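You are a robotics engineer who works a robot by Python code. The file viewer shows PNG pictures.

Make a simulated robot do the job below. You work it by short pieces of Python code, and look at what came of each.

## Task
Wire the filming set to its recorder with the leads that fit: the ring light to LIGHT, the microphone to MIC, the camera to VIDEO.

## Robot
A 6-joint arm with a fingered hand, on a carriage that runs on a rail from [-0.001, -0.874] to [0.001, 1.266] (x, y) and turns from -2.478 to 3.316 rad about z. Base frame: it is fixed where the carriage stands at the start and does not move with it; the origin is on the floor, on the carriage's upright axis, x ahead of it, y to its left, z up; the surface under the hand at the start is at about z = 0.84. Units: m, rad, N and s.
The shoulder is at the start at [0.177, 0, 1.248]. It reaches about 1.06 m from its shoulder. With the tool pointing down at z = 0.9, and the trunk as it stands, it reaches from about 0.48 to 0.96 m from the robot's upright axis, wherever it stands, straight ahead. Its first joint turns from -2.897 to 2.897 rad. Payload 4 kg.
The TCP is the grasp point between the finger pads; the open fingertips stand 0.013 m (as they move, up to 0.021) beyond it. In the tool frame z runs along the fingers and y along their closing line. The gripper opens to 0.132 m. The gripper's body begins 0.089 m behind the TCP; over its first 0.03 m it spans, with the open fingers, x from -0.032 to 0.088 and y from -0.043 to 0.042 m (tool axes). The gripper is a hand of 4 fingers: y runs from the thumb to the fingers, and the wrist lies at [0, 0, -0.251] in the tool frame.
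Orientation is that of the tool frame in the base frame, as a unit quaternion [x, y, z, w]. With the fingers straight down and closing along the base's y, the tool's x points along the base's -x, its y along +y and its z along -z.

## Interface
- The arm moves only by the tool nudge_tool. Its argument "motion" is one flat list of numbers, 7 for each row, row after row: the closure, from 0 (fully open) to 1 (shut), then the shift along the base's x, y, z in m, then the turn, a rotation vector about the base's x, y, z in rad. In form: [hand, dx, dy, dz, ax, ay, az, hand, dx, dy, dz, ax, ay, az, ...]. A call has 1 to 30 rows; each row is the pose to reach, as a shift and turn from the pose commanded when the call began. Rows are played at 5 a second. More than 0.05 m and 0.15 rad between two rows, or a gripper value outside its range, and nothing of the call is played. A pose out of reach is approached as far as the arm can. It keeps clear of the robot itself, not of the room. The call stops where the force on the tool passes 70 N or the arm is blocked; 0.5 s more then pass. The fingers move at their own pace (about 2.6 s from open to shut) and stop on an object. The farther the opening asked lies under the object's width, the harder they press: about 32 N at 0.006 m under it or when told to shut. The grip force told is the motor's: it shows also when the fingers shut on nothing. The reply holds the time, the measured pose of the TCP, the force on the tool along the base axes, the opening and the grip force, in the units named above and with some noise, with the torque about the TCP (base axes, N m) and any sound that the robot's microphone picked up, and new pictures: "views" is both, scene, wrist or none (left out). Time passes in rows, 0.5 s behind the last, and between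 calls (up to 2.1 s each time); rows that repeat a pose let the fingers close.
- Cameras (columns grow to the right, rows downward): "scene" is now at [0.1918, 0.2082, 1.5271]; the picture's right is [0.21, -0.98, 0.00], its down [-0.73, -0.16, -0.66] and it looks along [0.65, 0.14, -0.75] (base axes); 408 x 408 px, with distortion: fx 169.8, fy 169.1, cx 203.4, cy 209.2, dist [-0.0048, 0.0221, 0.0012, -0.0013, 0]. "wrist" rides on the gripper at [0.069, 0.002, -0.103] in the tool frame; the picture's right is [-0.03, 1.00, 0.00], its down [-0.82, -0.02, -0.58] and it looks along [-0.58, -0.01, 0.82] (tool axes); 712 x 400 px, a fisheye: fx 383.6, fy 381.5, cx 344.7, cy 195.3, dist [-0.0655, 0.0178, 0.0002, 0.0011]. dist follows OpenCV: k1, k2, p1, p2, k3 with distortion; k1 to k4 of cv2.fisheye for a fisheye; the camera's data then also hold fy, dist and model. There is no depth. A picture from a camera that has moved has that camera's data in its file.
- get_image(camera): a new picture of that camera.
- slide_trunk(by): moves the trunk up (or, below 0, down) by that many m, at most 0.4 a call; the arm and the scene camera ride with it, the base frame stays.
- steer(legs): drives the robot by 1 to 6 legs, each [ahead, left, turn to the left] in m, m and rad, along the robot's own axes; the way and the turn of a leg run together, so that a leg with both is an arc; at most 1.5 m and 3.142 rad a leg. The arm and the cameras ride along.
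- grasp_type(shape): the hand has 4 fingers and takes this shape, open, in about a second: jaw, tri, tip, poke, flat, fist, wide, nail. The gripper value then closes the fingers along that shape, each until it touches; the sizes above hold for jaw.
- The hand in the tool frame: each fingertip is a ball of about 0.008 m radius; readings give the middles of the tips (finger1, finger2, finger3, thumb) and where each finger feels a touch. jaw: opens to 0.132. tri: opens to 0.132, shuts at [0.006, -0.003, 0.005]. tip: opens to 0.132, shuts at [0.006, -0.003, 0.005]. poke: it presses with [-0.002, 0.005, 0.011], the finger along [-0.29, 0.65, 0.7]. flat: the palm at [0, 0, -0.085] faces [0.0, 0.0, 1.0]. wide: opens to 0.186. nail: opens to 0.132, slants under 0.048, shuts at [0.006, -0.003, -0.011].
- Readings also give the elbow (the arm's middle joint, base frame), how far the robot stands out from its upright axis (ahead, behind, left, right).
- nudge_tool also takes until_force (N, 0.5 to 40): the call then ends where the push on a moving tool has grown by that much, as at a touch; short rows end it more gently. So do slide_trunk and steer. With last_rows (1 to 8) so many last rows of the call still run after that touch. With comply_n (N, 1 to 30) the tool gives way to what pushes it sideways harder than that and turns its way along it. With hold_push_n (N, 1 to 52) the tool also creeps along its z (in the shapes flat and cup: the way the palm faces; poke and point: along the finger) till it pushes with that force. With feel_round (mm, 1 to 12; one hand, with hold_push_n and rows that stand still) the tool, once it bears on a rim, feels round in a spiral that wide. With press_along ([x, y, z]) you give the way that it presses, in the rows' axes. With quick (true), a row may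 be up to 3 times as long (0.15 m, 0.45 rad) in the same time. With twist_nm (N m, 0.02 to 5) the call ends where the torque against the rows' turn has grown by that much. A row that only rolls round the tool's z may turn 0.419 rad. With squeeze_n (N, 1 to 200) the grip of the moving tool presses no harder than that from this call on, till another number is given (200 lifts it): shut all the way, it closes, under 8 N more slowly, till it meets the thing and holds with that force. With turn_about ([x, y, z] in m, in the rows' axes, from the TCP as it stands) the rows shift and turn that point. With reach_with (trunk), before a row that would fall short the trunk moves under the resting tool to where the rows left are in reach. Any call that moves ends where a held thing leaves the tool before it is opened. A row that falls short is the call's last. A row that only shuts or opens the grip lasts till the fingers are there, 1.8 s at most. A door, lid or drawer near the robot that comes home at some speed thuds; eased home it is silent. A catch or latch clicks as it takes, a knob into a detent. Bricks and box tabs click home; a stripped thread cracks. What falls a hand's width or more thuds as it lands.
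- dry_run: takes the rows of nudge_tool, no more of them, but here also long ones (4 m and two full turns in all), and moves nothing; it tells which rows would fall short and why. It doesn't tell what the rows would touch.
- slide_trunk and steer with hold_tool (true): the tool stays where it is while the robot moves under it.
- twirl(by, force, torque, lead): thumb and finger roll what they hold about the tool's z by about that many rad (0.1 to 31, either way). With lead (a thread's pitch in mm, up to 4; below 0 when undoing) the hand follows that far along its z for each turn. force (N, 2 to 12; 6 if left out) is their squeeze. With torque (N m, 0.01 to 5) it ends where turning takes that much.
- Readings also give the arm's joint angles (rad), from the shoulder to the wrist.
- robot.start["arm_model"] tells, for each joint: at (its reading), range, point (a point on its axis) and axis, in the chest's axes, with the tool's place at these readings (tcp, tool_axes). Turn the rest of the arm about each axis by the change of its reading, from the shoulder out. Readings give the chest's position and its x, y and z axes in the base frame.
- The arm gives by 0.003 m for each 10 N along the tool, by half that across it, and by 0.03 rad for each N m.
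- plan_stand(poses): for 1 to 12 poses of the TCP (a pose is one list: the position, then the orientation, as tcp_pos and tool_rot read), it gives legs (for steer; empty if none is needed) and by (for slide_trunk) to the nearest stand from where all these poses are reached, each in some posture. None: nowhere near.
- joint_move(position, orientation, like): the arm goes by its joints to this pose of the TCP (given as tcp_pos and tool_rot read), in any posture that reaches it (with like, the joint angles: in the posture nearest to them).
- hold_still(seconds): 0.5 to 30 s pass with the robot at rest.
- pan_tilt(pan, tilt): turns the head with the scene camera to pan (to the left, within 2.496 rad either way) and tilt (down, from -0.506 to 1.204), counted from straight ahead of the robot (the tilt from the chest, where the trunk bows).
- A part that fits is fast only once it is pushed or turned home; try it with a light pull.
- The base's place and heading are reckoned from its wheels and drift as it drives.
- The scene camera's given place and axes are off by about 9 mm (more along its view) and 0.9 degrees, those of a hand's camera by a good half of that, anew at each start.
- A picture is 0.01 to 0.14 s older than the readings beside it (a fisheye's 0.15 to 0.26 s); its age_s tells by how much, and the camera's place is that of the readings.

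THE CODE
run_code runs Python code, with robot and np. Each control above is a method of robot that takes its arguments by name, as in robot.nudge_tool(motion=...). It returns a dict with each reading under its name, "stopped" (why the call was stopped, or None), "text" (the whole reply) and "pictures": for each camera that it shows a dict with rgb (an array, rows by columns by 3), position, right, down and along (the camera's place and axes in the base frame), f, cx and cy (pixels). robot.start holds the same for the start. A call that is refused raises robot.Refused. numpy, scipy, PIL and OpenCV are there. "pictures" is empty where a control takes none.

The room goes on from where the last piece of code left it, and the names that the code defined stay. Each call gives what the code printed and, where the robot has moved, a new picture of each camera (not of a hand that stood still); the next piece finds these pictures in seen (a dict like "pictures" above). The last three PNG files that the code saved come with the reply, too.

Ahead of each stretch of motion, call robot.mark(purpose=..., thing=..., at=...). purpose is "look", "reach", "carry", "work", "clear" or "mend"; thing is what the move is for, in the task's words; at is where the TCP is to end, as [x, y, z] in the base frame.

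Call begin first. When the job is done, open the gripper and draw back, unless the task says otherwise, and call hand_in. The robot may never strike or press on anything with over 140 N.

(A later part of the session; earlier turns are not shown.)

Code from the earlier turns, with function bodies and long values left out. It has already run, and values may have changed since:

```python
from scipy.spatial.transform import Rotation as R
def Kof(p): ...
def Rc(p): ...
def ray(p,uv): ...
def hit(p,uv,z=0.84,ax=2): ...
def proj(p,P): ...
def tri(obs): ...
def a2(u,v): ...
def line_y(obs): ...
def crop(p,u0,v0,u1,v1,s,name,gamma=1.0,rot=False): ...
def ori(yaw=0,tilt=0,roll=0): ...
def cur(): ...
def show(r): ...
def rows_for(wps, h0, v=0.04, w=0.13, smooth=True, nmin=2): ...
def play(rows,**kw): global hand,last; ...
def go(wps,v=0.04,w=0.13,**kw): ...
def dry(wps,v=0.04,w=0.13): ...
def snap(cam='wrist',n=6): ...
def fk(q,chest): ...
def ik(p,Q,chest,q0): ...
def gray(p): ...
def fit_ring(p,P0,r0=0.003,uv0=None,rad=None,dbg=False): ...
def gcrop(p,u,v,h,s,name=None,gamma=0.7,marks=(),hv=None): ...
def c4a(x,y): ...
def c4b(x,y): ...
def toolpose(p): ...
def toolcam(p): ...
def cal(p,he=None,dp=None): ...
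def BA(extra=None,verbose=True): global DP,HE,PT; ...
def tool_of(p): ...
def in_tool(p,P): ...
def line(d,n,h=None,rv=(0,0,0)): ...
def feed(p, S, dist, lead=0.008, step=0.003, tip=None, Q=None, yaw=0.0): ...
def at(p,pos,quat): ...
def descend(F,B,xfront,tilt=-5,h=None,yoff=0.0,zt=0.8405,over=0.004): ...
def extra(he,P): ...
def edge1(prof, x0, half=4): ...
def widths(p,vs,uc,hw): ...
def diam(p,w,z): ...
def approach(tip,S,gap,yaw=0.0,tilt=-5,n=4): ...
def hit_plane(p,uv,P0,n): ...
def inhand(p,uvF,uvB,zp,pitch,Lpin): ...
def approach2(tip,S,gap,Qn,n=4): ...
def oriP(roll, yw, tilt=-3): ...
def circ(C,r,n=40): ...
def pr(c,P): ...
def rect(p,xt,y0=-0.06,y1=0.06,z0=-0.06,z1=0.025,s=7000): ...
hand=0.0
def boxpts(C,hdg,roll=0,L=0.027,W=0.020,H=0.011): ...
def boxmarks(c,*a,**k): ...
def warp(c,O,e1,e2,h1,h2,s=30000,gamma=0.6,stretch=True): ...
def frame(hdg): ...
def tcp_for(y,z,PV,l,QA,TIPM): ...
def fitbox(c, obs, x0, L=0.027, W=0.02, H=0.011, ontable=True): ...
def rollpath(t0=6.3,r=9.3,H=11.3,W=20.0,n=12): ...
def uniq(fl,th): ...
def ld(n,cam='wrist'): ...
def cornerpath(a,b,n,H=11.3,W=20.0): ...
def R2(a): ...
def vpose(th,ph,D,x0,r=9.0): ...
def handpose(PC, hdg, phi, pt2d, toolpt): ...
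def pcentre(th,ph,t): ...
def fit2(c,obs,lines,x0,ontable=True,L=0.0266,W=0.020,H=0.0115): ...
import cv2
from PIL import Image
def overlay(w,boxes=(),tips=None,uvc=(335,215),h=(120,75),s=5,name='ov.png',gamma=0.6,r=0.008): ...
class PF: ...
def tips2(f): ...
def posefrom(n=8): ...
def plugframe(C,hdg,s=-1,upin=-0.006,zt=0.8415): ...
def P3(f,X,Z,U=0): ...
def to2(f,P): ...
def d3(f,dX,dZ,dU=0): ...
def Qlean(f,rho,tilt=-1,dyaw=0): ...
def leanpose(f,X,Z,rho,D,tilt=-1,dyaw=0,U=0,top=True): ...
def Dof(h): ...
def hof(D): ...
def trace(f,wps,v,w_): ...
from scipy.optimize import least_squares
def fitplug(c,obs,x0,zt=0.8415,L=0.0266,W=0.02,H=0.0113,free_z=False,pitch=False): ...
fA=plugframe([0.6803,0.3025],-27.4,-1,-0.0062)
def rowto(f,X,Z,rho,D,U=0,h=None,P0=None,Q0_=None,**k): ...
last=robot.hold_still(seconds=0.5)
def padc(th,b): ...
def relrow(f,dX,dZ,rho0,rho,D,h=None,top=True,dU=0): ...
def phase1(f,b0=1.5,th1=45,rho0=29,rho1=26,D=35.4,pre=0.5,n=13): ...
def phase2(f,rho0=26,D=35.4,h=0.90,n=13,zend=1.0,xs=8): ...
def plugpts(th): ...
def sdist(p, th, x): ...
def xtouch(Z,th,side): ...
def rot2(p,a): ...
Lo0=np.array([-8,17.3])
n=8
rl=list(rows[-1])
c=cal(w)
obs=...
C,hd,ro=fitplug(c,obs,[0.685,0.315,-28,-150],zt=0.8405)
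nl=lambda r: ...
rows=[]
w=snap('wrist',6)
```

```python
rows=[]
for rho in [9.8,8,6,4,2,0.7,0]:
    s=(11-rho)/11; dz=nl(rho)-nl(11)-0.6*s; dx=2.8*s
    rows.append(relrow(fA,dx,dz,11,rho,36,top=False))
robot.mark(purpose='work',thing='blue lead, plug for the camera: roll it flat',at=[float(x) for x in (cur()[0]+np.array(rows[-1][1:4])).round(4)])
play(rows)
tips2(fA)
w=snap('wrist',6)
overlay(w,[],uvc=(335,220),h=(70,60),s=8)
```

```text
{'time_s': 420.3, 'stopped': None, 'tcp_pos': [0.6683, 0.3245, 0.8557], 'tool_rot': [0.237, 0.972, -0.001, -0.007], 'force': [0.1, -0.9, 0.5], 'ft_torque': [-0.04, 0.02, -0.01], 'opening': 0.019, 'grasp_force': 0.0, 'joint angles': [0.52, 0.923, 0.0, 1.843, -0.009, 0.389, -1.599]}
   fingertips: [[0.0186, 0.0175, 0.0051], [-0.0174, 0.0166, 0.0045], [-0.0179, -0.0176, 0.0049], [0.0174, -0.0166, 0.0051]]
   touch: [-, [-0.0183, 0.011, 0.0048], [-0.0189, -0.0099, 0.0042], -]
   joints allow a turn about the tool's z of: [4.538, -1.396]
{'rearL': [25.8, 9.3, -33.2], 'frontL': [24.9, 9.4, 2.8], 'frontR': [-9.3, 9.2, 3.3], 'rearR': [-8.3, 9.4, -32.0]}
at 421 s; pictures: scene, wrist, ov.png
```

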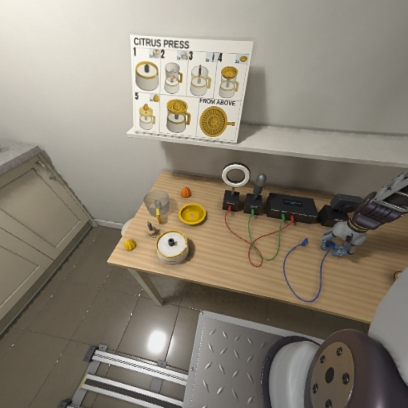

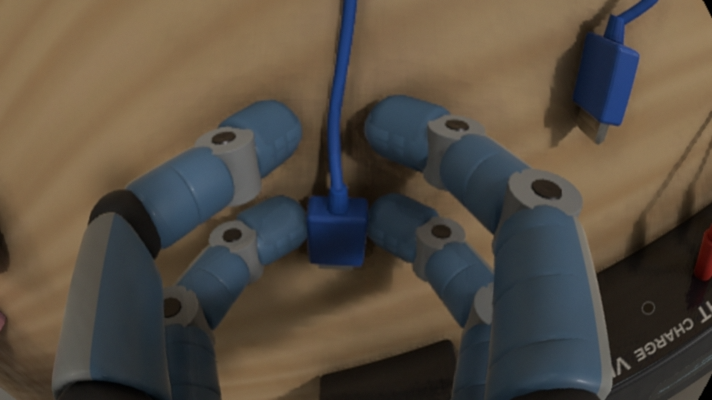

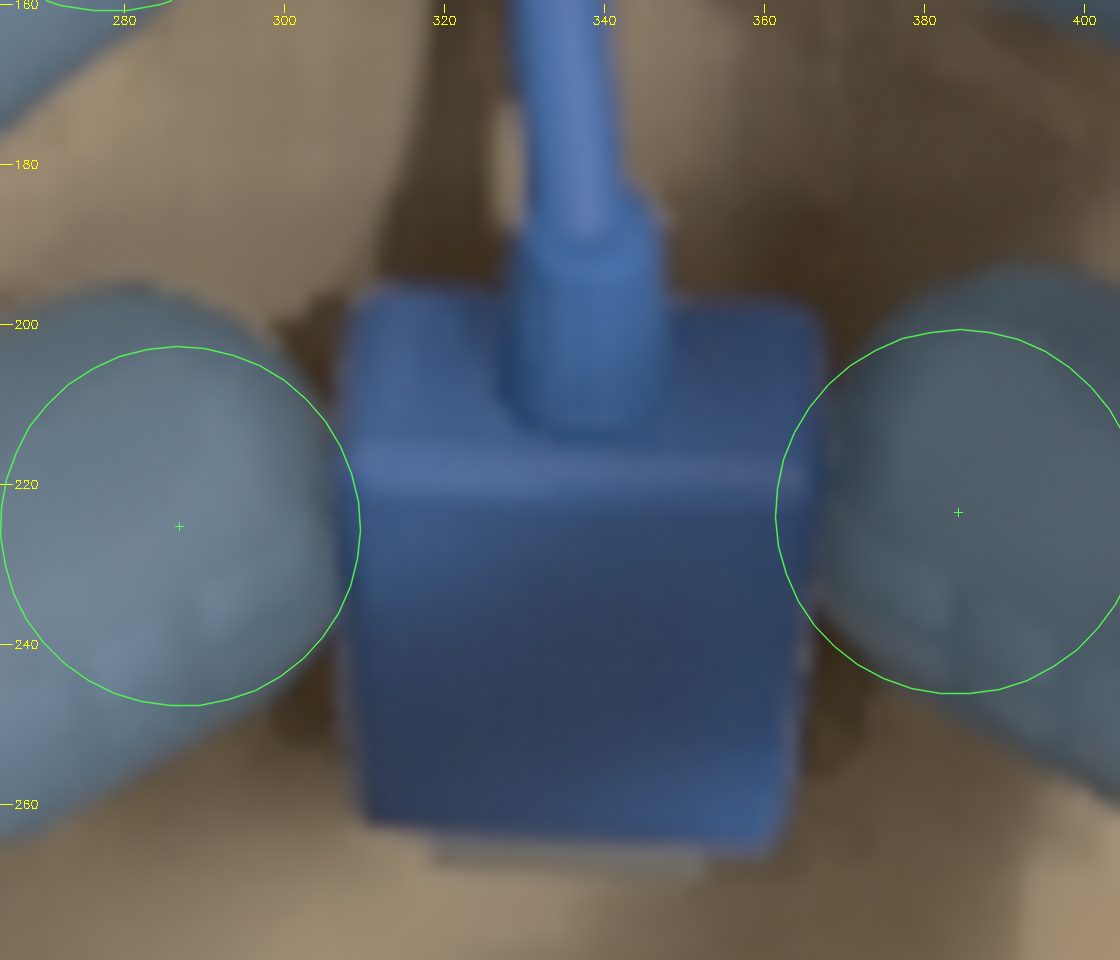

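```python
c=cal(w)
obs={(-1,1,-1):(305.5,219),(-1,-1,-1):(368.5,220.5),(1,1,-1):(309,263.5),(1,-1,-1):(362,267),(-1,-1,1):(367.5,197),(-1,1,1):(309,194)}
C,hd,ro=fitplug(c,obs,[0.688,0.315,-28,-180],free_z=True,pitch=True); print(to2(fA,C))
def fitplug6(c,obs,x0,L=0.0266,W=0.02,H=0.0113):
    def RM(x): return R.from_euler('z',x[3],degrees=True)*R.from_euler('y',x[4],degrees=True)*R.from_euler('x',x[5],degrees=True)
    def res(x): return np.concatenate([proj(c,x[:3]+RM(x).apply(np.array(k)*[L/2,W/2,H/2]))-np.array(v) for k,v in obs.items()])
    s=least_squares(res,np.array(x0,float),x_scale=[1e-3]*3+[2]*3)
    print('C',s.x[:3].round(4),'hdg %.1f pitch(down) %.1f roll %.1f maxres %.1f'%(*s.x[3:],abs(s.fun).max())); return s.x[:3],RM(s.x)
C,RM=fitplug6(c,obs,[0.688,0.315,0.848,-28,10,-180])
for k in [(-1,1,-1),(-1,1,1),(1,1,-1),(1,1,1),(-1,-1,-1),(-1,-1,1),(1,-1,1)]: print(k,to2(fA,C+RM.apply(np.array(k)*[0.0133,0.01,0.00565])).round(1))
P,Q=cur()
for t in last['fingertips'][1:3]: print('pad in plug frame',(RM.inv().apply(P+Q.apply(t)-C)*1000).round(1))
for uv in [(337,187),(333,140),(340,70)]: print(uv,[list(map(float,to2(fA,hit(c,uv,z)).round(1))) for z in (0.843,0.847,0.851,0.855)])
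```

```text
C [0.6857 0.3141 0.8502] hdg -31.0 roll -179.0 pitch 11.7 maxres 0.9
[7.1497 8.7334 5.6856]
C [0.6857 0.3141 0.8502] hdg -31.0 pitch(down) 11.7 roll -179.0 maxres 0.9
(-1, 1, -1) [-2.2 16.8 -6.8]
(-1, 1, 1) [-1.9  5.7 -9.1]
(1, 1, -1) [-3.8 11.4 19.2]
(1, 1, 1) [-3.5  0.3 16.9]
(-1, -1, -1) [17.8 17.1 -5.5]
(-1, -1, 1) [18.1  6.1 -7.8]
(1, -1, 1) [16.5  0.7 18.2]
pad in plug frame [ -4.1 -17.6   0.5]
pad in plug frame [-1.5 16.5 -0.4]
(337, 187) [[7.6, 1.5, -8.9], [7.8, 5.5, -11.5], [8.0, 9.5, -14.1], [8.1, 13.5, -16.7]]
(333, 140) [[7.0, 1.5, -27.3], [7.1, 5.5, -29.2], [7.3, 9.5, -31.2], [7.5, 13.5, -33.1]]
(340, 70) [[9.9, 1.5, -51.2], [10.0, 5.5, -52.3], [10.1, 9.5, -53.4], [10.2, 13.5, -54.5]]
at 421 s; pictures: none, as the robot has not moved
```

```python
robot.mark(purpose='reach',thing='blue lead, plug for the camera',at=[float(x) for x in cur()[0]])
play([[0.925,0,0,-0.0003,0,0,0]]*4,squeeze_n=200)
tips2(fA)
w=snap('wrist',6)
overlay(w,[],uvc=(335,220),h=(70,60),s=8)
```

```text
{'time_s': 426.3, 'stopped': None, 'tcp_pos': [0.669, 0.3254, 0.8543], 'tool_rot': [0.237, 0.972, 0.0, -0.007], 'force': [0.3, -0.7, 0.1], 'ft_torque': [0.01, 0.0, 0.01], 'opening': 0.0155, 'grasp_force': 30.5, 'joint angles': [0.52, 0.925, 0.0, 1.843, -0.009, 0.387, -1.6]}
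   mean force: [-0.14, -0.16, -0.15]
   fingertips: [[0.0183, 0.0031, -0.0006], [-0.0183, 0.0151, 0.0044], [-0.0184, -0.0153, 0.0041], [0.018, -0.0075, 0.0006]]
   touch: [-, [-0.0185, 0.0112, 0.0041], [-0.0192, -0.01, 0.0043], -]
   joints allow a turn about the tool's z of: [4.538, -1.396]
{'rearL': [12.6, 13.6, -32.7], 'frontL': [24.6, 8.1, 3.9], 'frontR': [-5.8, 8.5, 4.0], 'rearR': [2.0, 12.5, -32.4]}
at 426 s; pictures: scene, wrist, ov.png
```

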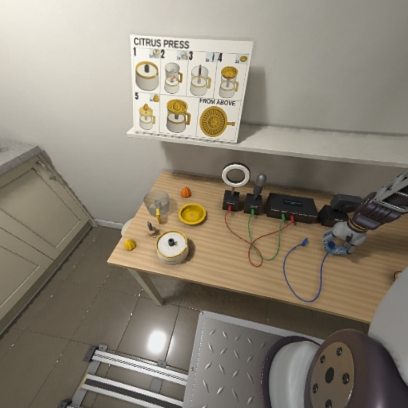

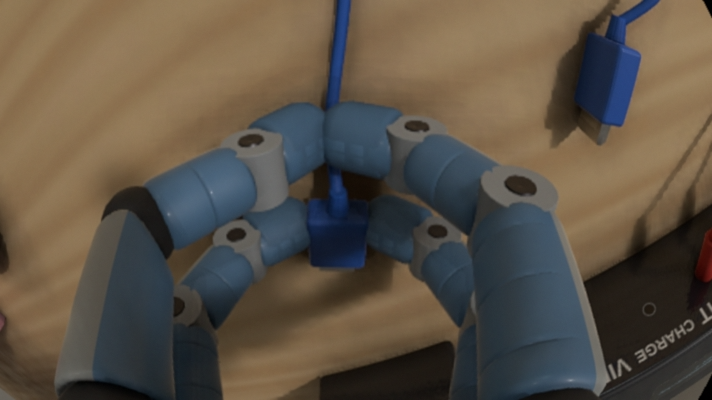

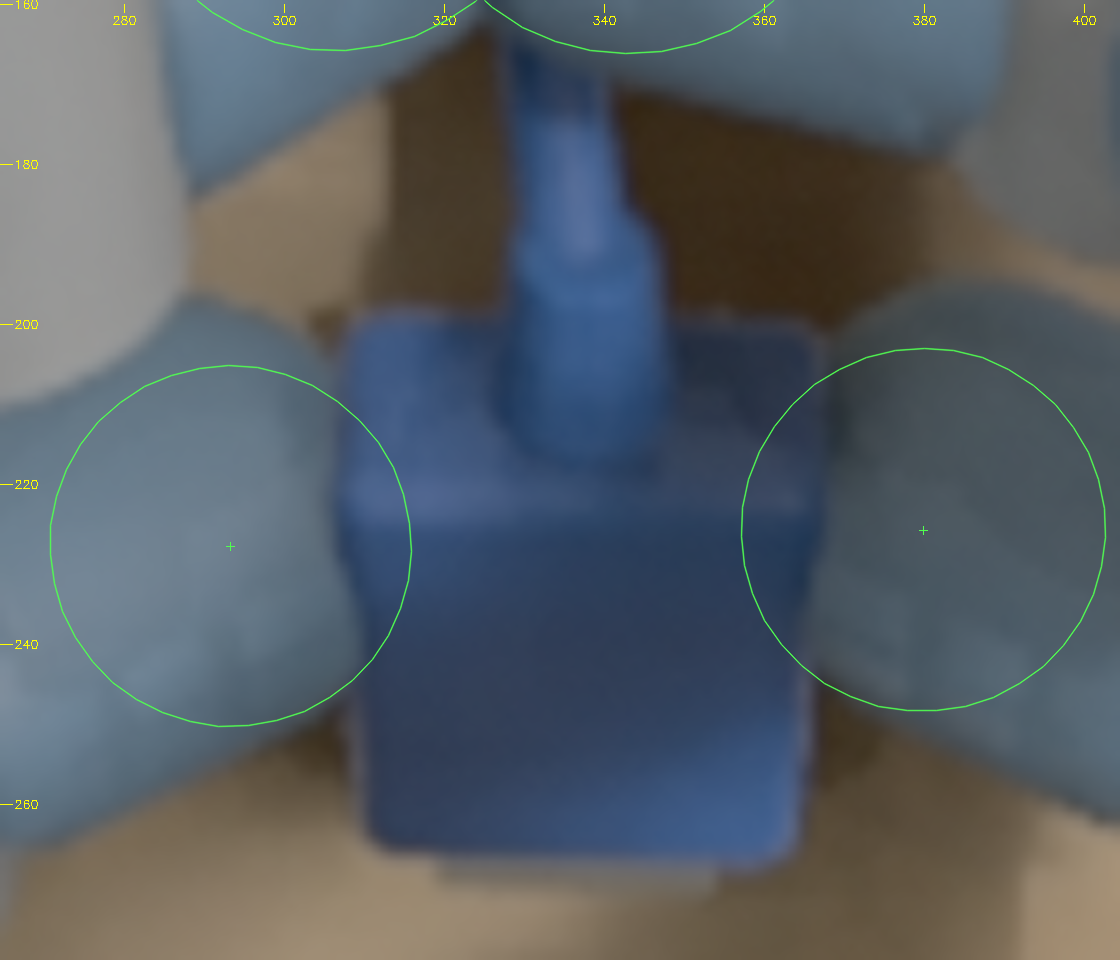

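```python
def inhand6(w,obs,x0=None,L=0.0266,W=0.02,H=0.0113):
    # plug frame: x forward, y left, z up ; keys (sx,sy,sz) in that frame ; result in tool frame
    tc=cal(toolcam(w)); RD_=ori(0,0,0).inv()
    def RM(x): return RD_*R.from_euler('z',x[3],degrees=True)*R.from_euler('y',x[4],degrees=True)*R.from_euler('x',x[5],degrees=True)
    def res(x): return np.concatenate([proj(tc,x[:3]+RM(x).apply(np.array(k)*[L/2,W/2,H/2]))-np.array(v) for k,v in obs.items()])
    s=least_squares(res,np.array(x0 if x0 is not None else [-0.021,0,0.005,0,10,0],float),x_scale=[1e-3]*3+[2]*3)
    J=s.jac; cov=np.linalg.inv(J.T@J)*0.6**2
    print('C(tool)',s.x[:3].round(4),'yaw %.1f pitch(down) %.1f roll %.1f maxres %.1f'%(*s.x[3:],abs(s.fun).max()),'sd',np.sqrt(np.diag(cov)).round(4))
    return s.x[:3],RM(s.x)
obs={(-1,-1,1):(305.5,222),(-1,1,1):(368,222.5),(1,-1,1):(310,266.5),(1,1,1):(364,268.7),(-1,-1,-1):(308,197.3),(-1,1,-1):(367.3,199.5)}
Ct,Rt_=inhand6(w,obs)
TIP=Ct+Rt_.apply([0.0133+0.009,0,0]); print('TIP',TIP)
tc=cal(toolcam(w))
for k in [(0.0223,-0.007,0.00225),(0.0223,0.007,0.00225),(0.0213,-0.007,0.00225)]: print(proj(tc,Ct+Rt_.apply(k)))
Qn=Rt_.inv(); print('Qn',Qn.as_quat().round(3), (Qn*ori(0,0,0).inv()).as_euler('zyx',degrees=True))
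S_OUT=np.array([0.7915,0.285,0.877])
P0,Q0_=cur()
Pend=S_OUT-[0.018,0,0]-Qn.apply(TIP); print(Pend)
from scipy.spatial.transform import Slerp
sl=Slerp([0,1],R.concatenate([Q0_,Qn]))
wps=[(P0+[0.002,-0.001,0.014],Q0_,hand),((P0+Pend)/2+[-0.008,0,0.016],sl(0.6),hand),(Pend,Qn,hand)]
dry(wps,v=0.015,w=0.07)
```

```text
C(tool) [-0.0226  0.      0.005 ] yaw -1.9 pitch(down) 10.8 roll 1.0 maxres 1.2 sd [0.0006 0.0001 0.0007 0.4632 0.6255 0.7141]
TIP [-0.0445 -0.0007  0.0092]
[319.7891 272.7282]
[354.7467 273.6556]
[319.6878 271.3948]
Qn [-0.018  0.995 -0.01   0.094] [  1.9318 -10.8414  -1.0152]
[0.7281 0.2842 0.8777]
11 every row is in reach
fingertips at the last pose, as now bent (base frame): [[0.71, 0.286, 0.877], [0.746, 0.299, 0.878], [0.747, 0.269, 0.879], [0.71, 0.276, 0.875]]
at 426 s; pictures: scene, wrist
```

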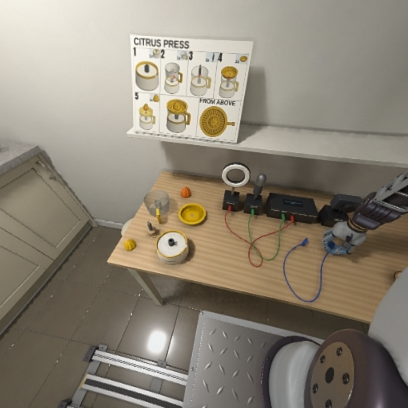

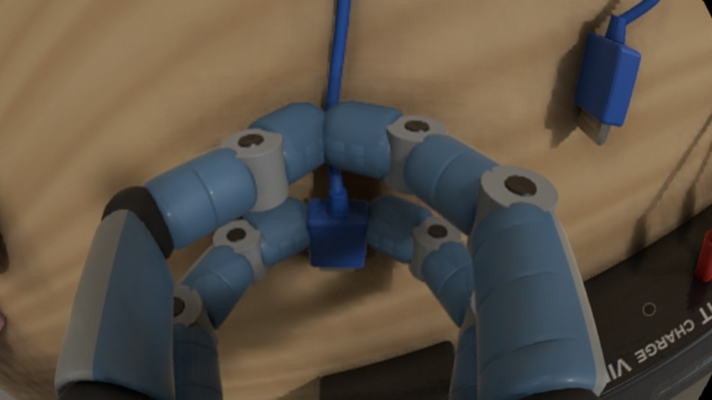

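```python
robot.mark(purpose='carry',thing='blue lead, plug to the camera OUT socket',at=[float(x) for x in Pend.round(4)])
go(wps,v=0.014,w=0.065)
w=snap('wrist',6)
overlay(w,[],uvc=(335,260),h=(85,75),s=7,gamma=0.5)
print(proj(cal(w),S_OUT))
```

```text
{'time_s': 429.0, 'stopped': None, 'tcp_pos': [0.7278, 0.2828, 0.8797], 'tool_rot': [-0.018, 0.996, -0.01, 0.09], 'force': [-0.5, 0.3, -0.1], 'ft_torque': [0.02, 0.04, -0.01], 'opening': 0.0155, 'grasp_force': 30.1, 'joint angles': [0.565, 0.916, 0.0, 1.761, 0.265, 0.311, -2.414]}
   fingertips: [[0.0183, 0.0031, -0.0006], [-0.0183, 0.0151, 0.0044], [-0.0184, -0.0153, 0.0041], [0.018, -0.0075, 0.0006]]
   touch: [-, [-0.0184, 0.0112, 0.0043], [-0.0186, -0.0106, 0.0039], -]
   joints allow a turn about the tool's z of: [5.411, -0.524]
[342.1666 290.4494]
at 429 s; pictures: scene, wrist, ov.png
```

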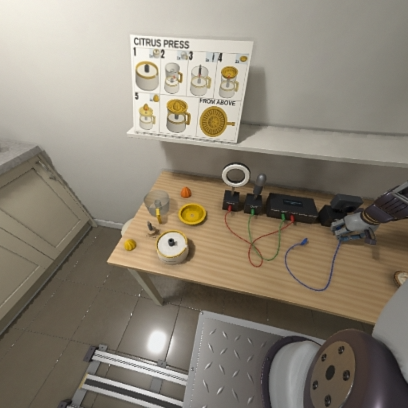

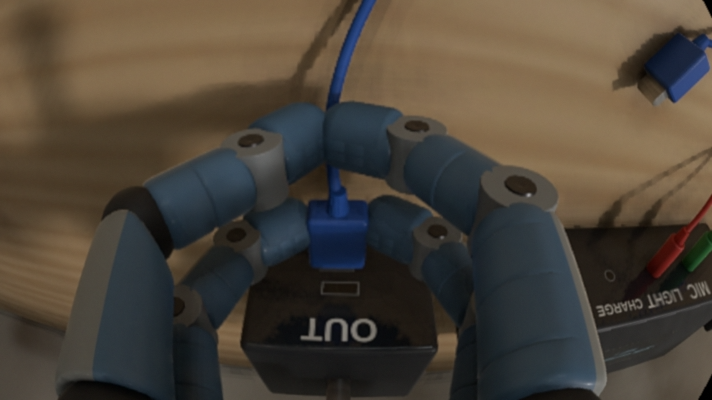

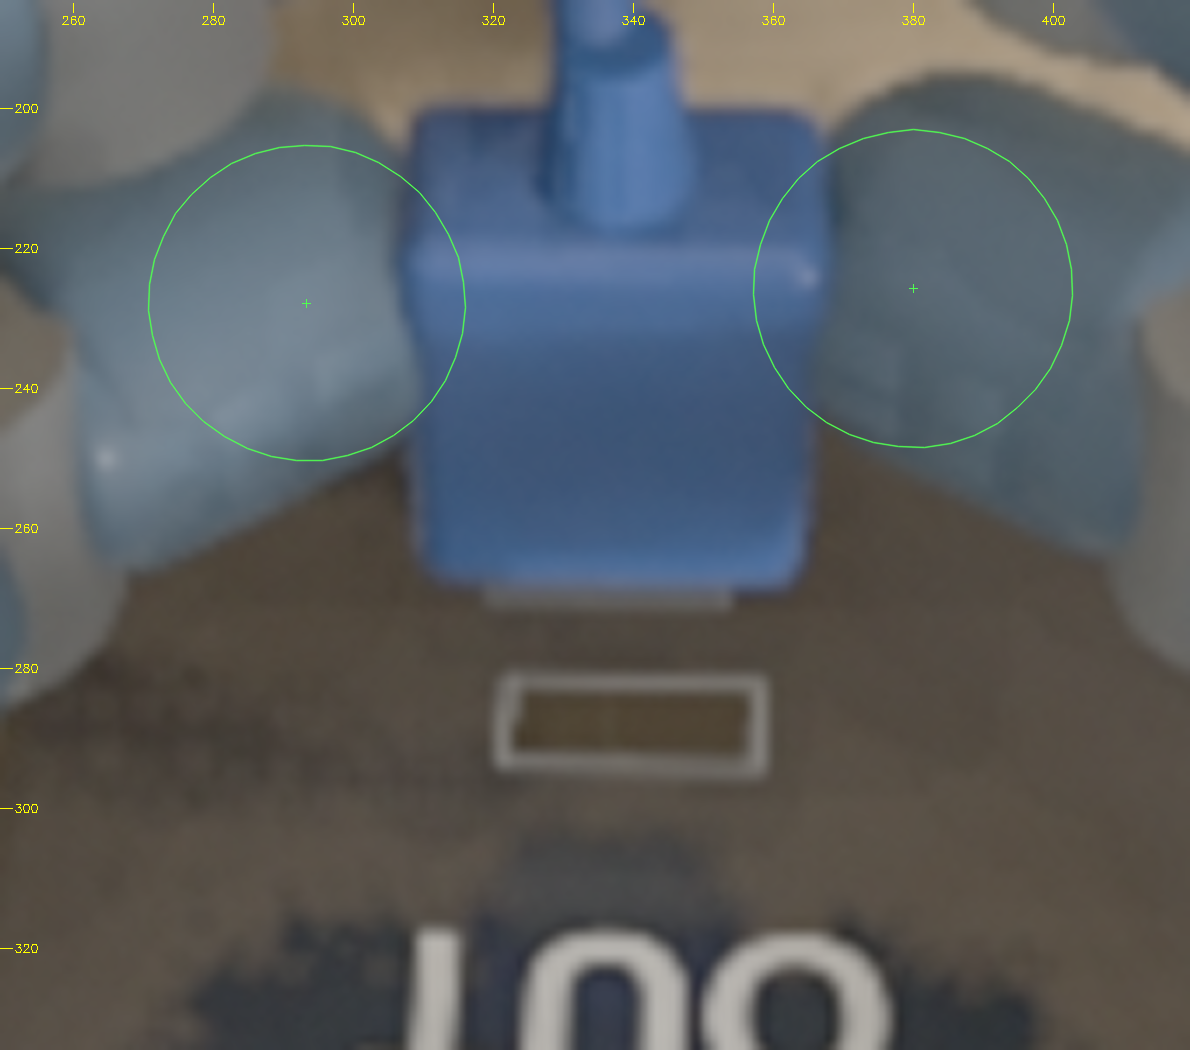

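```python
c=cal(w)
obs={(-1,-1,1):(306,222),(-1,1,1):(368.5,223),(1,-1,1):(310,268),(1,1,1):(364,269.5),(-1,-1,-1):(308.5,199.5),(-1,1,-1):(367.3,200.5)}
Ct,Rt_=inhand6(w,obs)
tc=cal(toolcam(w))
for Ls in (0.007,0.008,0.009):
    print(Ls,[proj(tc,Ct+Rt_.apply(k)).round(1) for k in [(0.0133+Ls,-0.007,0.00225),(0.0133+Ls,0.007,0.00225)]])
uvS=(339.8,288)
print('z plane',hit(c,uvS,0.877).round(4),'x plane',hit(c,uvS,0.7915,0).round(4))
for uv in [(321,281),(359.3,281.3),(359,295.7),(320.3,294.3)]: print(hit(c,uv,0.7915,0).round(4))
# base's lower front edge and top front edge
gcrop(w,340,310,110,4,'base.png',0.45,hv=85)
for n in ['S_MIC','S_LIGHT','SM','SO','SL','S']:
    if n in globals(): print(n,globals()[n])
P,Q=cur(); print('tip',P+Q.apply(Ct+Rt_.apply([0.0213,0,0])), (Q*Rt_).as_euler('zyx',degrees=True))
```

```text
C(tool) [-0.0237  0.      0.0057] yaw -2.3 pitch(down) 9.5 roll 0.3 maxres 1.2 sd [0.0006 0.0001 0.0007 0.4654 0.6425 0.7263]
0.007 [array([319.5, 271.8]), array([354.7, 272.6])]
0.008 [array([319.6, 273.2]), array([354.6, 273.9])]
0.009 [array([319.7, 274.6]), array([354.5, 275.3])]
z plane [0.7894 0.2839 0.877 ] x plane [0.7915 0.2839 0.8757]
[0.7915 0.2753 0.8722]
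[0.7915 0.2927 0.8719]
[0.7915 0.2925 0.8796]
[0.7915 0.2753 0.8793]
SM [0.7904 0.5125 0.877 ]
SO [0.7905 0.6543 0.877 ]
SL [0.7905 0.4733 0.8765]
tip [0.7734 0.2835 0.8787] [-0.2745 -0.8549 -0.6279]
at 429 s; pictures: base.png
```

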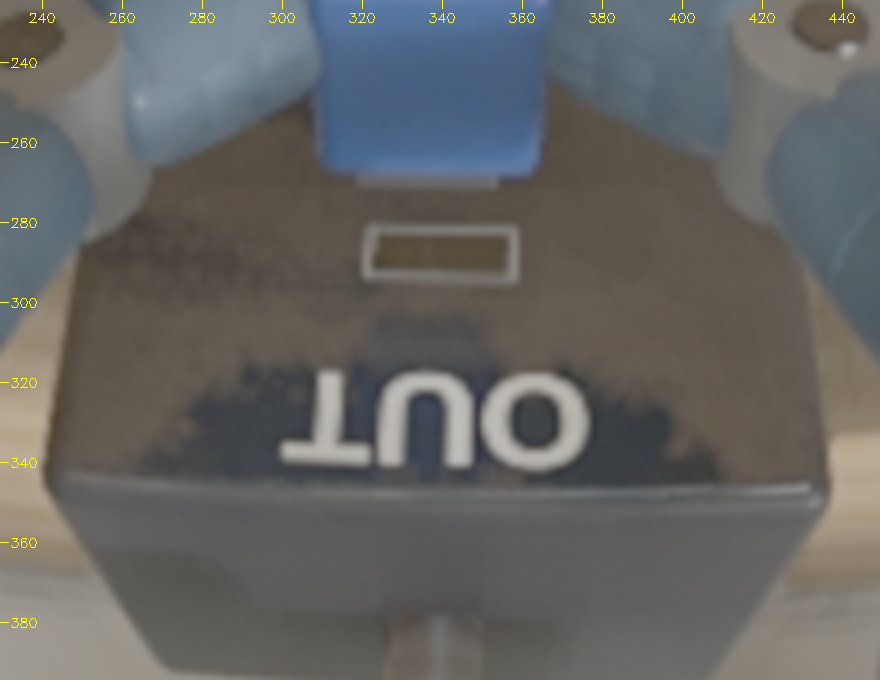

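```python
a,b=hit(c,(249,343.5),0.909),hit(c,(431,346.5),0.909); print(a.round(4),b.round(4),np.degrees(np.arctan2(a[0]-b[0],b[1]-a[1])))
TIP=Ct+Rt_.apply([0.021,0,0]); S_OUT=np.array([0.7905,0.2839,0.8763])
Qn=R.from_euler('z',0.0,degrees=True)*Rt_.inv()
robot.mark(purpose='carry',thing='blue lead, plug to the camera OUT socket',at=[float(x) for x in (S_OUT-[0.004,0,0]-Qn.apply(TIP)).round(4)])
rows=approach2(TIP,S_OUT,0.004,Qn,5)
print(np.round(rows,4) if rows is not None and not isinstance(rows,dict) else type(rows))
```

```text
[0.7838 0.2486 0.909 ] [0.7823 0.3206 0.909 ] 1.1916042270932168
G [0.7412 0.2829 0.878 ] d [ 0.0134  0.0001 -0.0017] rv [0.0109 0.0149 0.0047]
[[ 0.925   0.0041  0.0001 -0.0009  0.0055  0.0075  0.0024]
 [ 0.925   0.0079  0.0001 -0.0017  0.0109  0.0149  0.0047]
 [ 0.925   0.0108  0.0001 -0.0017  0.0109  0.0149  0.0047]
 [ 0.925   0.0127  0.0001 -0.0017  0.0109  0.0149  0.0047]
 [ 0.925   0.0134  0.0001 -0.0017  0.0109  0.0149  0.0047]]
at 429 s; pictures: none, as the robot has not moved
```

```python
play(rows)
w=snap('wrist',8); c=cal(w)
P,Q=cur(); print('tip',(P+Q.apply(TIP)).round(4))
gcrop(w,337,268,40,12,'m.png',0.5,hv=32)
print(proj(c,S_OUT))
```

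```text
{'time_s': 430.4, 'stopped': None, 'tcp_pos': [0.7415, 0.2835, 0.8788], 'tool_rot': [-0.021, 0.996, -0.004, 0.085], 'force': [0.0, -0.2, -0.4], 'ft_torque': [0.0, 0.0, 0.01], 'opening': 0.0155, 'grasp_force': 30.2, 'joint angles': [0.557, 0.939, 0.0, 1.702, 0.237, 0.363, -2.381]}
   fingertips: [[0.0183, 0.0031, -0.0006], [-0.0183, 0.0151, 0.0044], [-0.0184, -0.0153, 0.0041], [0.018, -0.0075, 0.0006]]
   touch: [-, [-0.0176, 0.0109, 0.0039], [-0.0194, -0.0111, 0.0045], -]
   joints allow a turn about the tool's z of: [5.411, -0.524]
tip [0.7868 0.2846 0.8773]
[336.7901 271.5416]
at 430 s; pictures: scene, wrist, m.png
```

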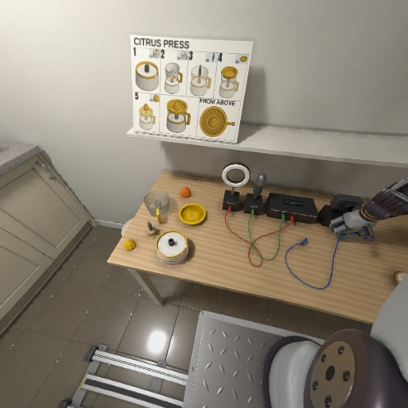

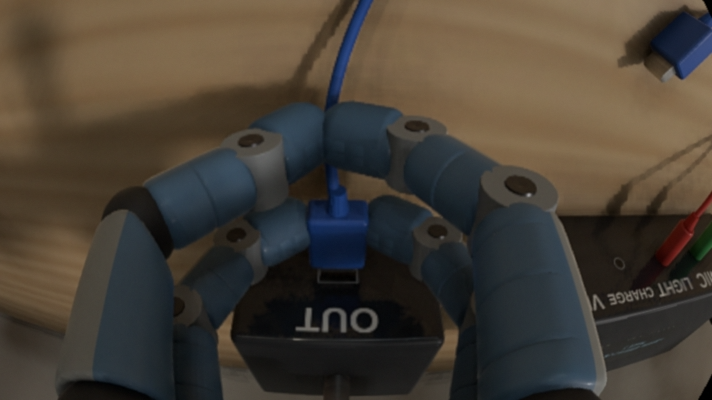

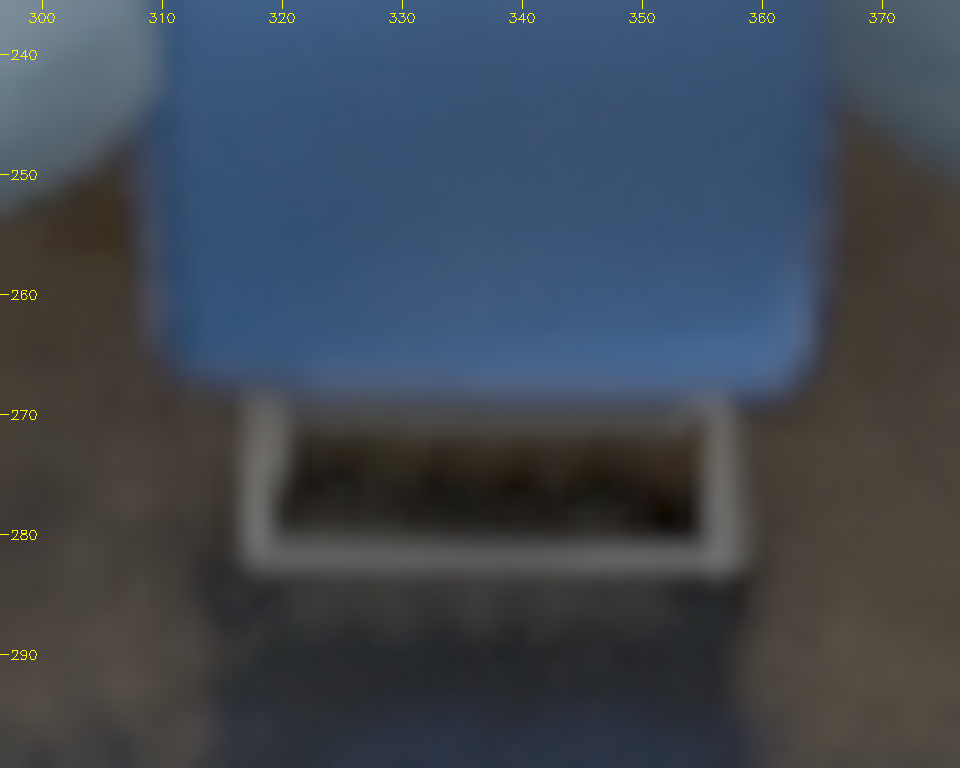

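```python
last=robot.hold_still(seconds=0.5); show(last)
w=snap('wrist',12); c=cal(w)
P,Q=cur(); print('tip',(P+Q.apply(TIP)).round(4))
def enh(w,u0,v0,u1,v1,s,name,lo=None,hi=None,g=0.8):
    im=np.asarray(w['rgb'],np.float32)[v0:v1,u0:u1]
    lo=np.percentile(im,0.5) if lo is None else lo; hi=np.percentile(im,90) if hi is None else hi
    im=np.clip((im-lo)/(hi-lo),0,1)**g*255
    im=cv2.resize(im,None,fx=s,fy=s,interpolation=cv2.INTER_CUBIC).clip(0,255).astype(np.uint8).copy()
    for x in range(-(-u0//10)*10,u1,10): X=int((x-u0+0.5)*s); cv2.line(im,(X,0),(X,10),(255,255,0),1); cv2.putText(im,str(x),(X-12,22),0,0.4,(255,255,0),1)
    for y in range(-(-v0//5)*5,v1,5): Y=int((y-v0+0.5)*s); cv2.line(im,(0,Y),(10,Y),(255,255,0),1); cv2.putText(im,str(y),(12,Y+4),0,0.4,(255,255,0),1)
    Image.fromarray(im).save(name)
enh(w,295,255,380,325,12,'m.png')
Pb=lambda k:P+Q.apply(Ct+Rt_.apply(k))
for g in (2,3,4,5,6,7):
    xf=Pb([0.021,0,0])[0]+g/1000
    mir=lambda p:np.array([2*xf-p[0],p[1],p[2]])
    print(g,'mirror v: tip top %.1f junction %.1f body top front %.1f'%tuple(proj(c,mir(Pb(k)))[1] for k in ([0.021,0,0.00225],[0.0133,0,0.00225],[0.0133,0,0.00565])),
      'socket outer top edge z-tip z: %.1f'%((hit(c,(337.7,283.3),xf,0)[2]-0.00375-Pb([0.021,0,0])[2])*1000))
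```

```text
{'time_s': 430.9, 'stopped': None, 'tcp_pos': [0.7412, 0.2835, 0.8788], 'tool_rot': [-0.021, 0.996, -0.004, 0.085], 'force': [0.1, 0.2, 0.1], 'ft_torque': [0.01, 0.01, 0.02], 'opening': 0.0155, 'grasp_force': 30.3, 'joint angles': [0.557, 0.939, 0.0, 1.703, 0.237, 0.363, -2.381]}
   mean force: [0.18, -0.27, -0.67]
   fingertips: [[0.0183, 0.0031, -0.0006], [-0.0183, 0.0151, 0.0044], [-0.0184, -0.0153, 0.0041], [0.018, -0.0075, 0.0006]]
   touch: [-, [-0.0184, 0.0112, 0.0037], [-0.0189, -0.0098, 0.0041], -]
tip [0.7865 0.2846 0.8773]
2 mirror v: tip top 278.7 junction 288.2 body top front 294.9 socket outer top edge z-tip z: 2.0
3 mirror v: tip top 281.3 junction 290.5 body top front 297.2 socket outer top edge z-tip z: 1.4
4 mirror v: tip top 283.8 junction 292.8 body top front 299.4 socket outer top edge z-tip z: 0.8
5 mirror v: tip top 286.2 junction 295.1 body top front 301.7 socket outer top edge z-tip z: 0.2
6 mirror v: tip top 288.6 junction 297.3 body top front 303.8 socket outer top edge z-tip z: -0.5
7 mirror v: tip top 291.0 junction 299.5 body top front 305.9 socket outer top edge z-tip z: -1.1
at 431 s; pictures: scene, wrist, m.png
```

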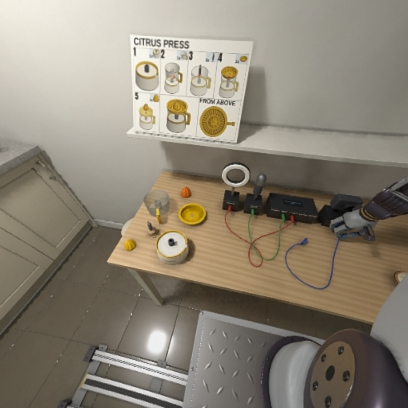

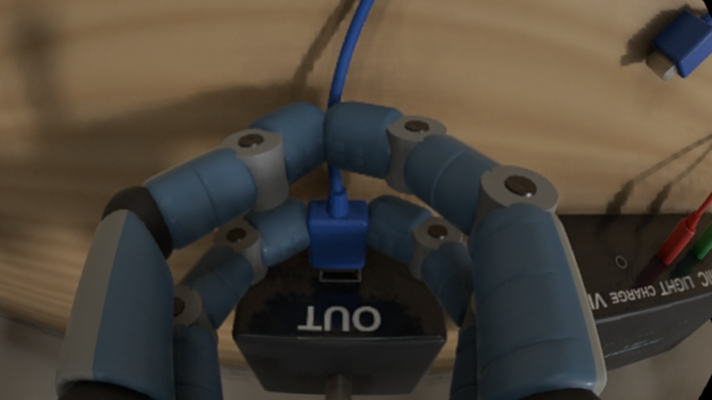

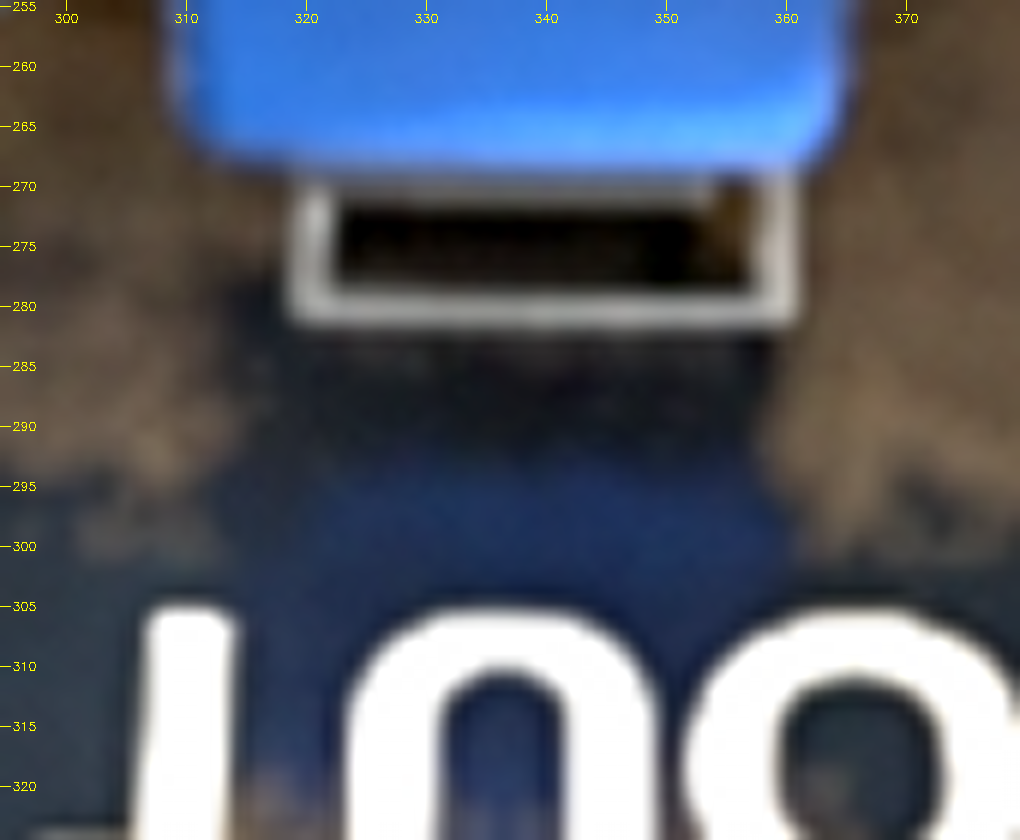

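```python
robot.mark(purpose='work',thing='blue plug into the camera OUT socket',at=[0.752,0.2846,0.8793])
rows=[[hand,0,0.0011,0.0006,0,0,0]]*9
play(rows,hold_push_n=4,press_along=[1,0,0])
P,Q=cur(); print('tip',(P+Q.apply(TIP)).round(4))
w=snap('wrist',8); enh(w,295,235,380,305,12,'m.png')
```

```text
{'time_s': 433.1, 'stopped': None, 'tcp_pos': [0.7456, 0.2844, 0.8787], 'tool_rot': [-0.021, 0.996, -0.004, 0.084], 'force': [-1.8, -0.9, 0.8], 'ft_torque': [0.04, 0.0, 0.01], 'opening': 0.0155, 'grasp_force': 30.4, 'joint angles': [0.55, 0.941, 0.0, 1.693, 0.232, 0.37, -2.368]}
   mean force: [-2.54, 0.13, 0.0]
   fingertips: [[0.0183, 0.0031, -0.0006], [-0.0183, 0.0151, 0.0044], [-0.0184, -0.0153, 0.0041], [0.018, -0.0075, 0.0006]]
   touch: [-, [-0.0185, 0.0108, 0.0038], [-0.0188, -0.0096, 0.0041], -]
   joints allow a turn about the tool's z of: [5.411, -0.524]
tip [0.7909 0.2855 0.8771]
at 433 s; pictures: scene, wrist, m.png
```

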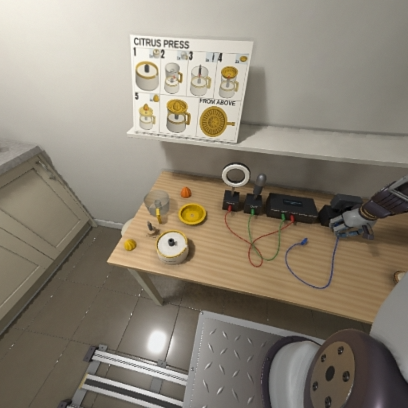

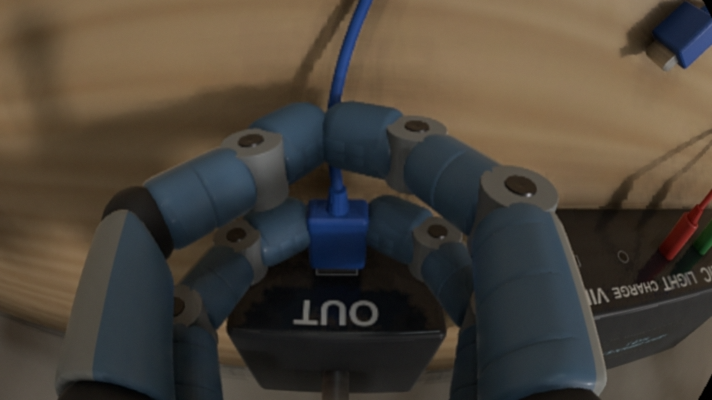

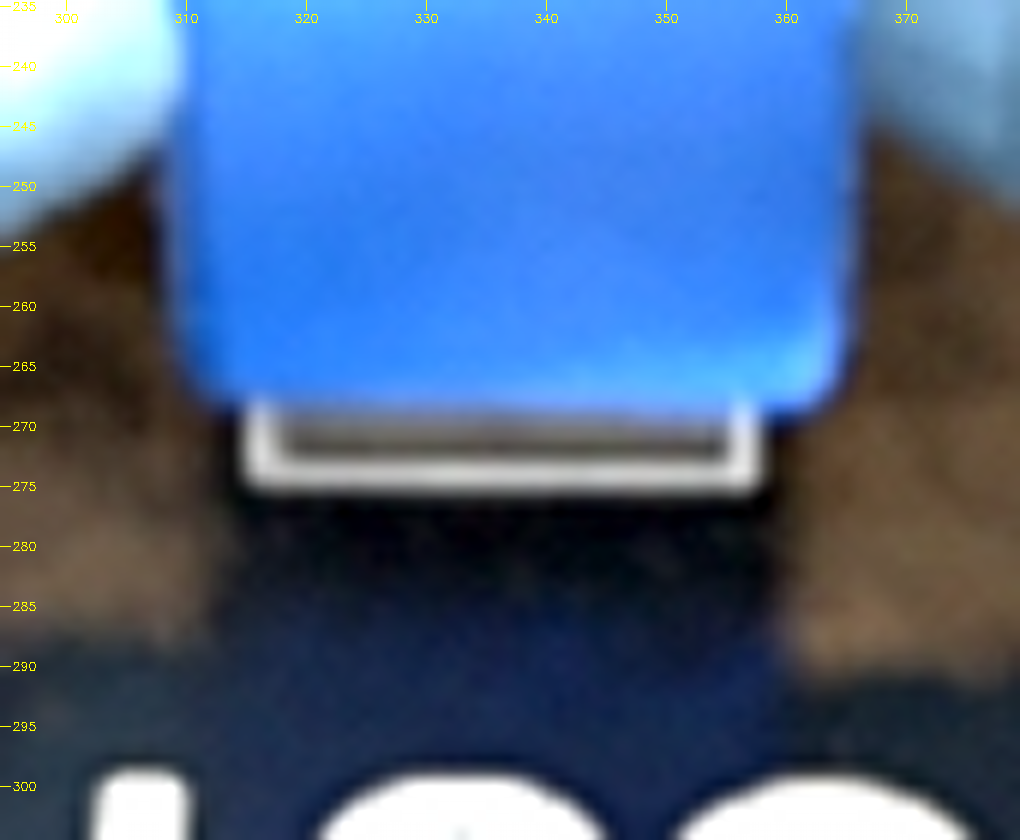

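```python
play([[hand,0,0,0,0,0,0]]*8,hold_push_n=7,press_along=[1,0,0])
P,Q=cur(); print('tip',(P+Q.apply(TIP)).round(4))
w=snap('wrist',8); enh(w,295,235,380,305,12,'m.png')
```

```text
{'time_s': 435.1, 'stopped': None, 'tcp_pos': [0.7466, 0.2842, 0.879], 'tool_rot': [-0.021, 0.996, -0.004, 0.083], 'force': [-7.7, 0.0, 0.2], 'ft_torque': [0.0, -0.04, -0.01], 'opening': 0.0155, 'grasp_force': 30.4, 'joint angles': [0.548, 0.946, 0.0, 1.684, 0.227, 0.377, -2.361]}
   mean force: [-5.53, -0.16, 0.11]
   fingertips: [[0.0183, 0.0031, -0.0006], [-0.0183, 0.0151, 0.0044], [-0.0184, -0.0153, 0.0041], [0.018, -0.0075, 0.0006]]
   touch: [-, [-0.0172, 0.0112, 0.0042], [-0.0198, -0.0099, 0.0043], -]
   joints allow a turn about the tool's z of: [5.411, -0.524]
tip [0.7919 0.2853 0.8773]
at 435 s; pictures: scene, wrist, m.png
```

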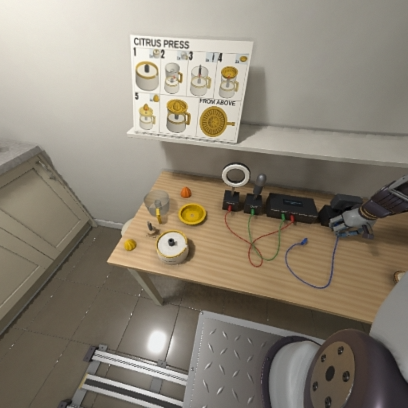

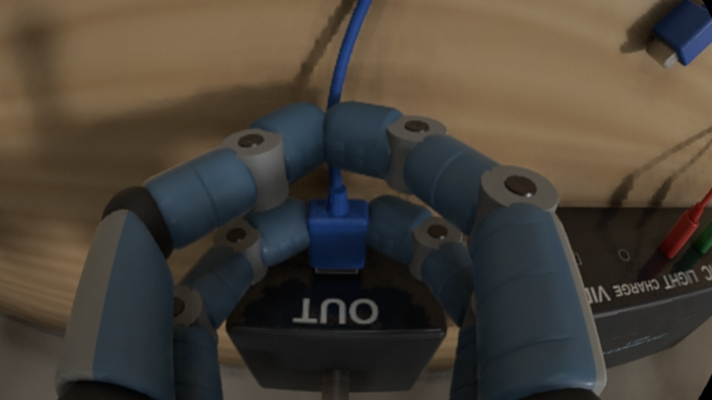

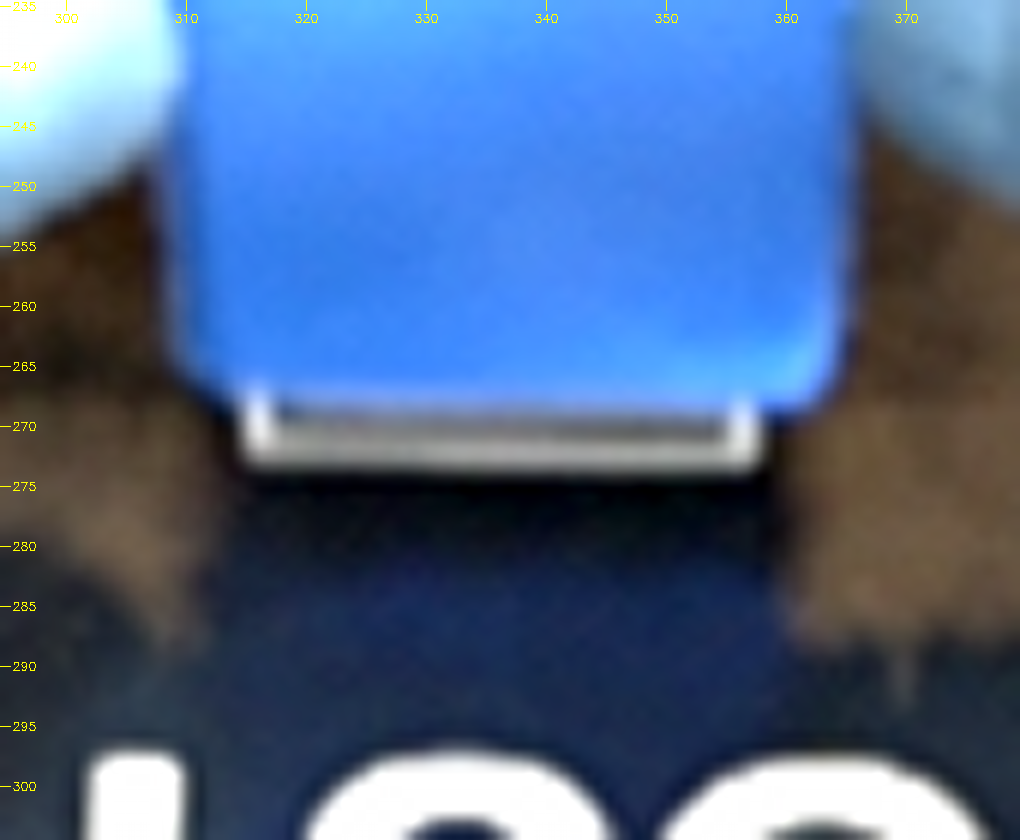

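```python
play([[hand,0,0,0,0,0,0]]*8,hold_push_n=12,press_along=[1,0,0])
print([l for l in last['text'].split('\n') if 'heard' in l or 'sound' in l])
P,Q=cur(); print('tip',(P+Q.apply(TIP)).round(4))
w=snap('wrist',8); enh(w,295,235,380,305,12,'m.png')
```

```text
{'time_s': 437.1, 'stopped': None, 'tcp_pos': [0.7485, 0.2841, 0.8785], 'tool_rot': [-0.021, 0.996, -0.003, 0.082], 'force': [-11.2, 0.1, 0.1], 'ft_torque': [0.03, -0.01, -0.04], 'opening': 0.0155, 'grasp_force': 30.6, 'joint angles': [0.546, 0.948, 0.0, 1.679, 0.223, 0.38, -2.354]}
   mean force: [-10.23, -0.49, 0.34]
   fingertips: [[0.0183, 0.0031, -0.0006], [-0.0183, 0.0151, 0.0044], [-0.0184, -0.0153, 0.0041], [0.018, -0.0075, 0.0006]]
   touch: [-, [-0.0184, 0.0108, 0.0037], [-0.0186, -0.0099, 0.004], -]
   joints allow a turn about the tool's z of: [5.236, -0.698]
[]
tip [0.7938 0.2852 0.8768]
at 437 s; pictures: scene, wrist, m.png
```

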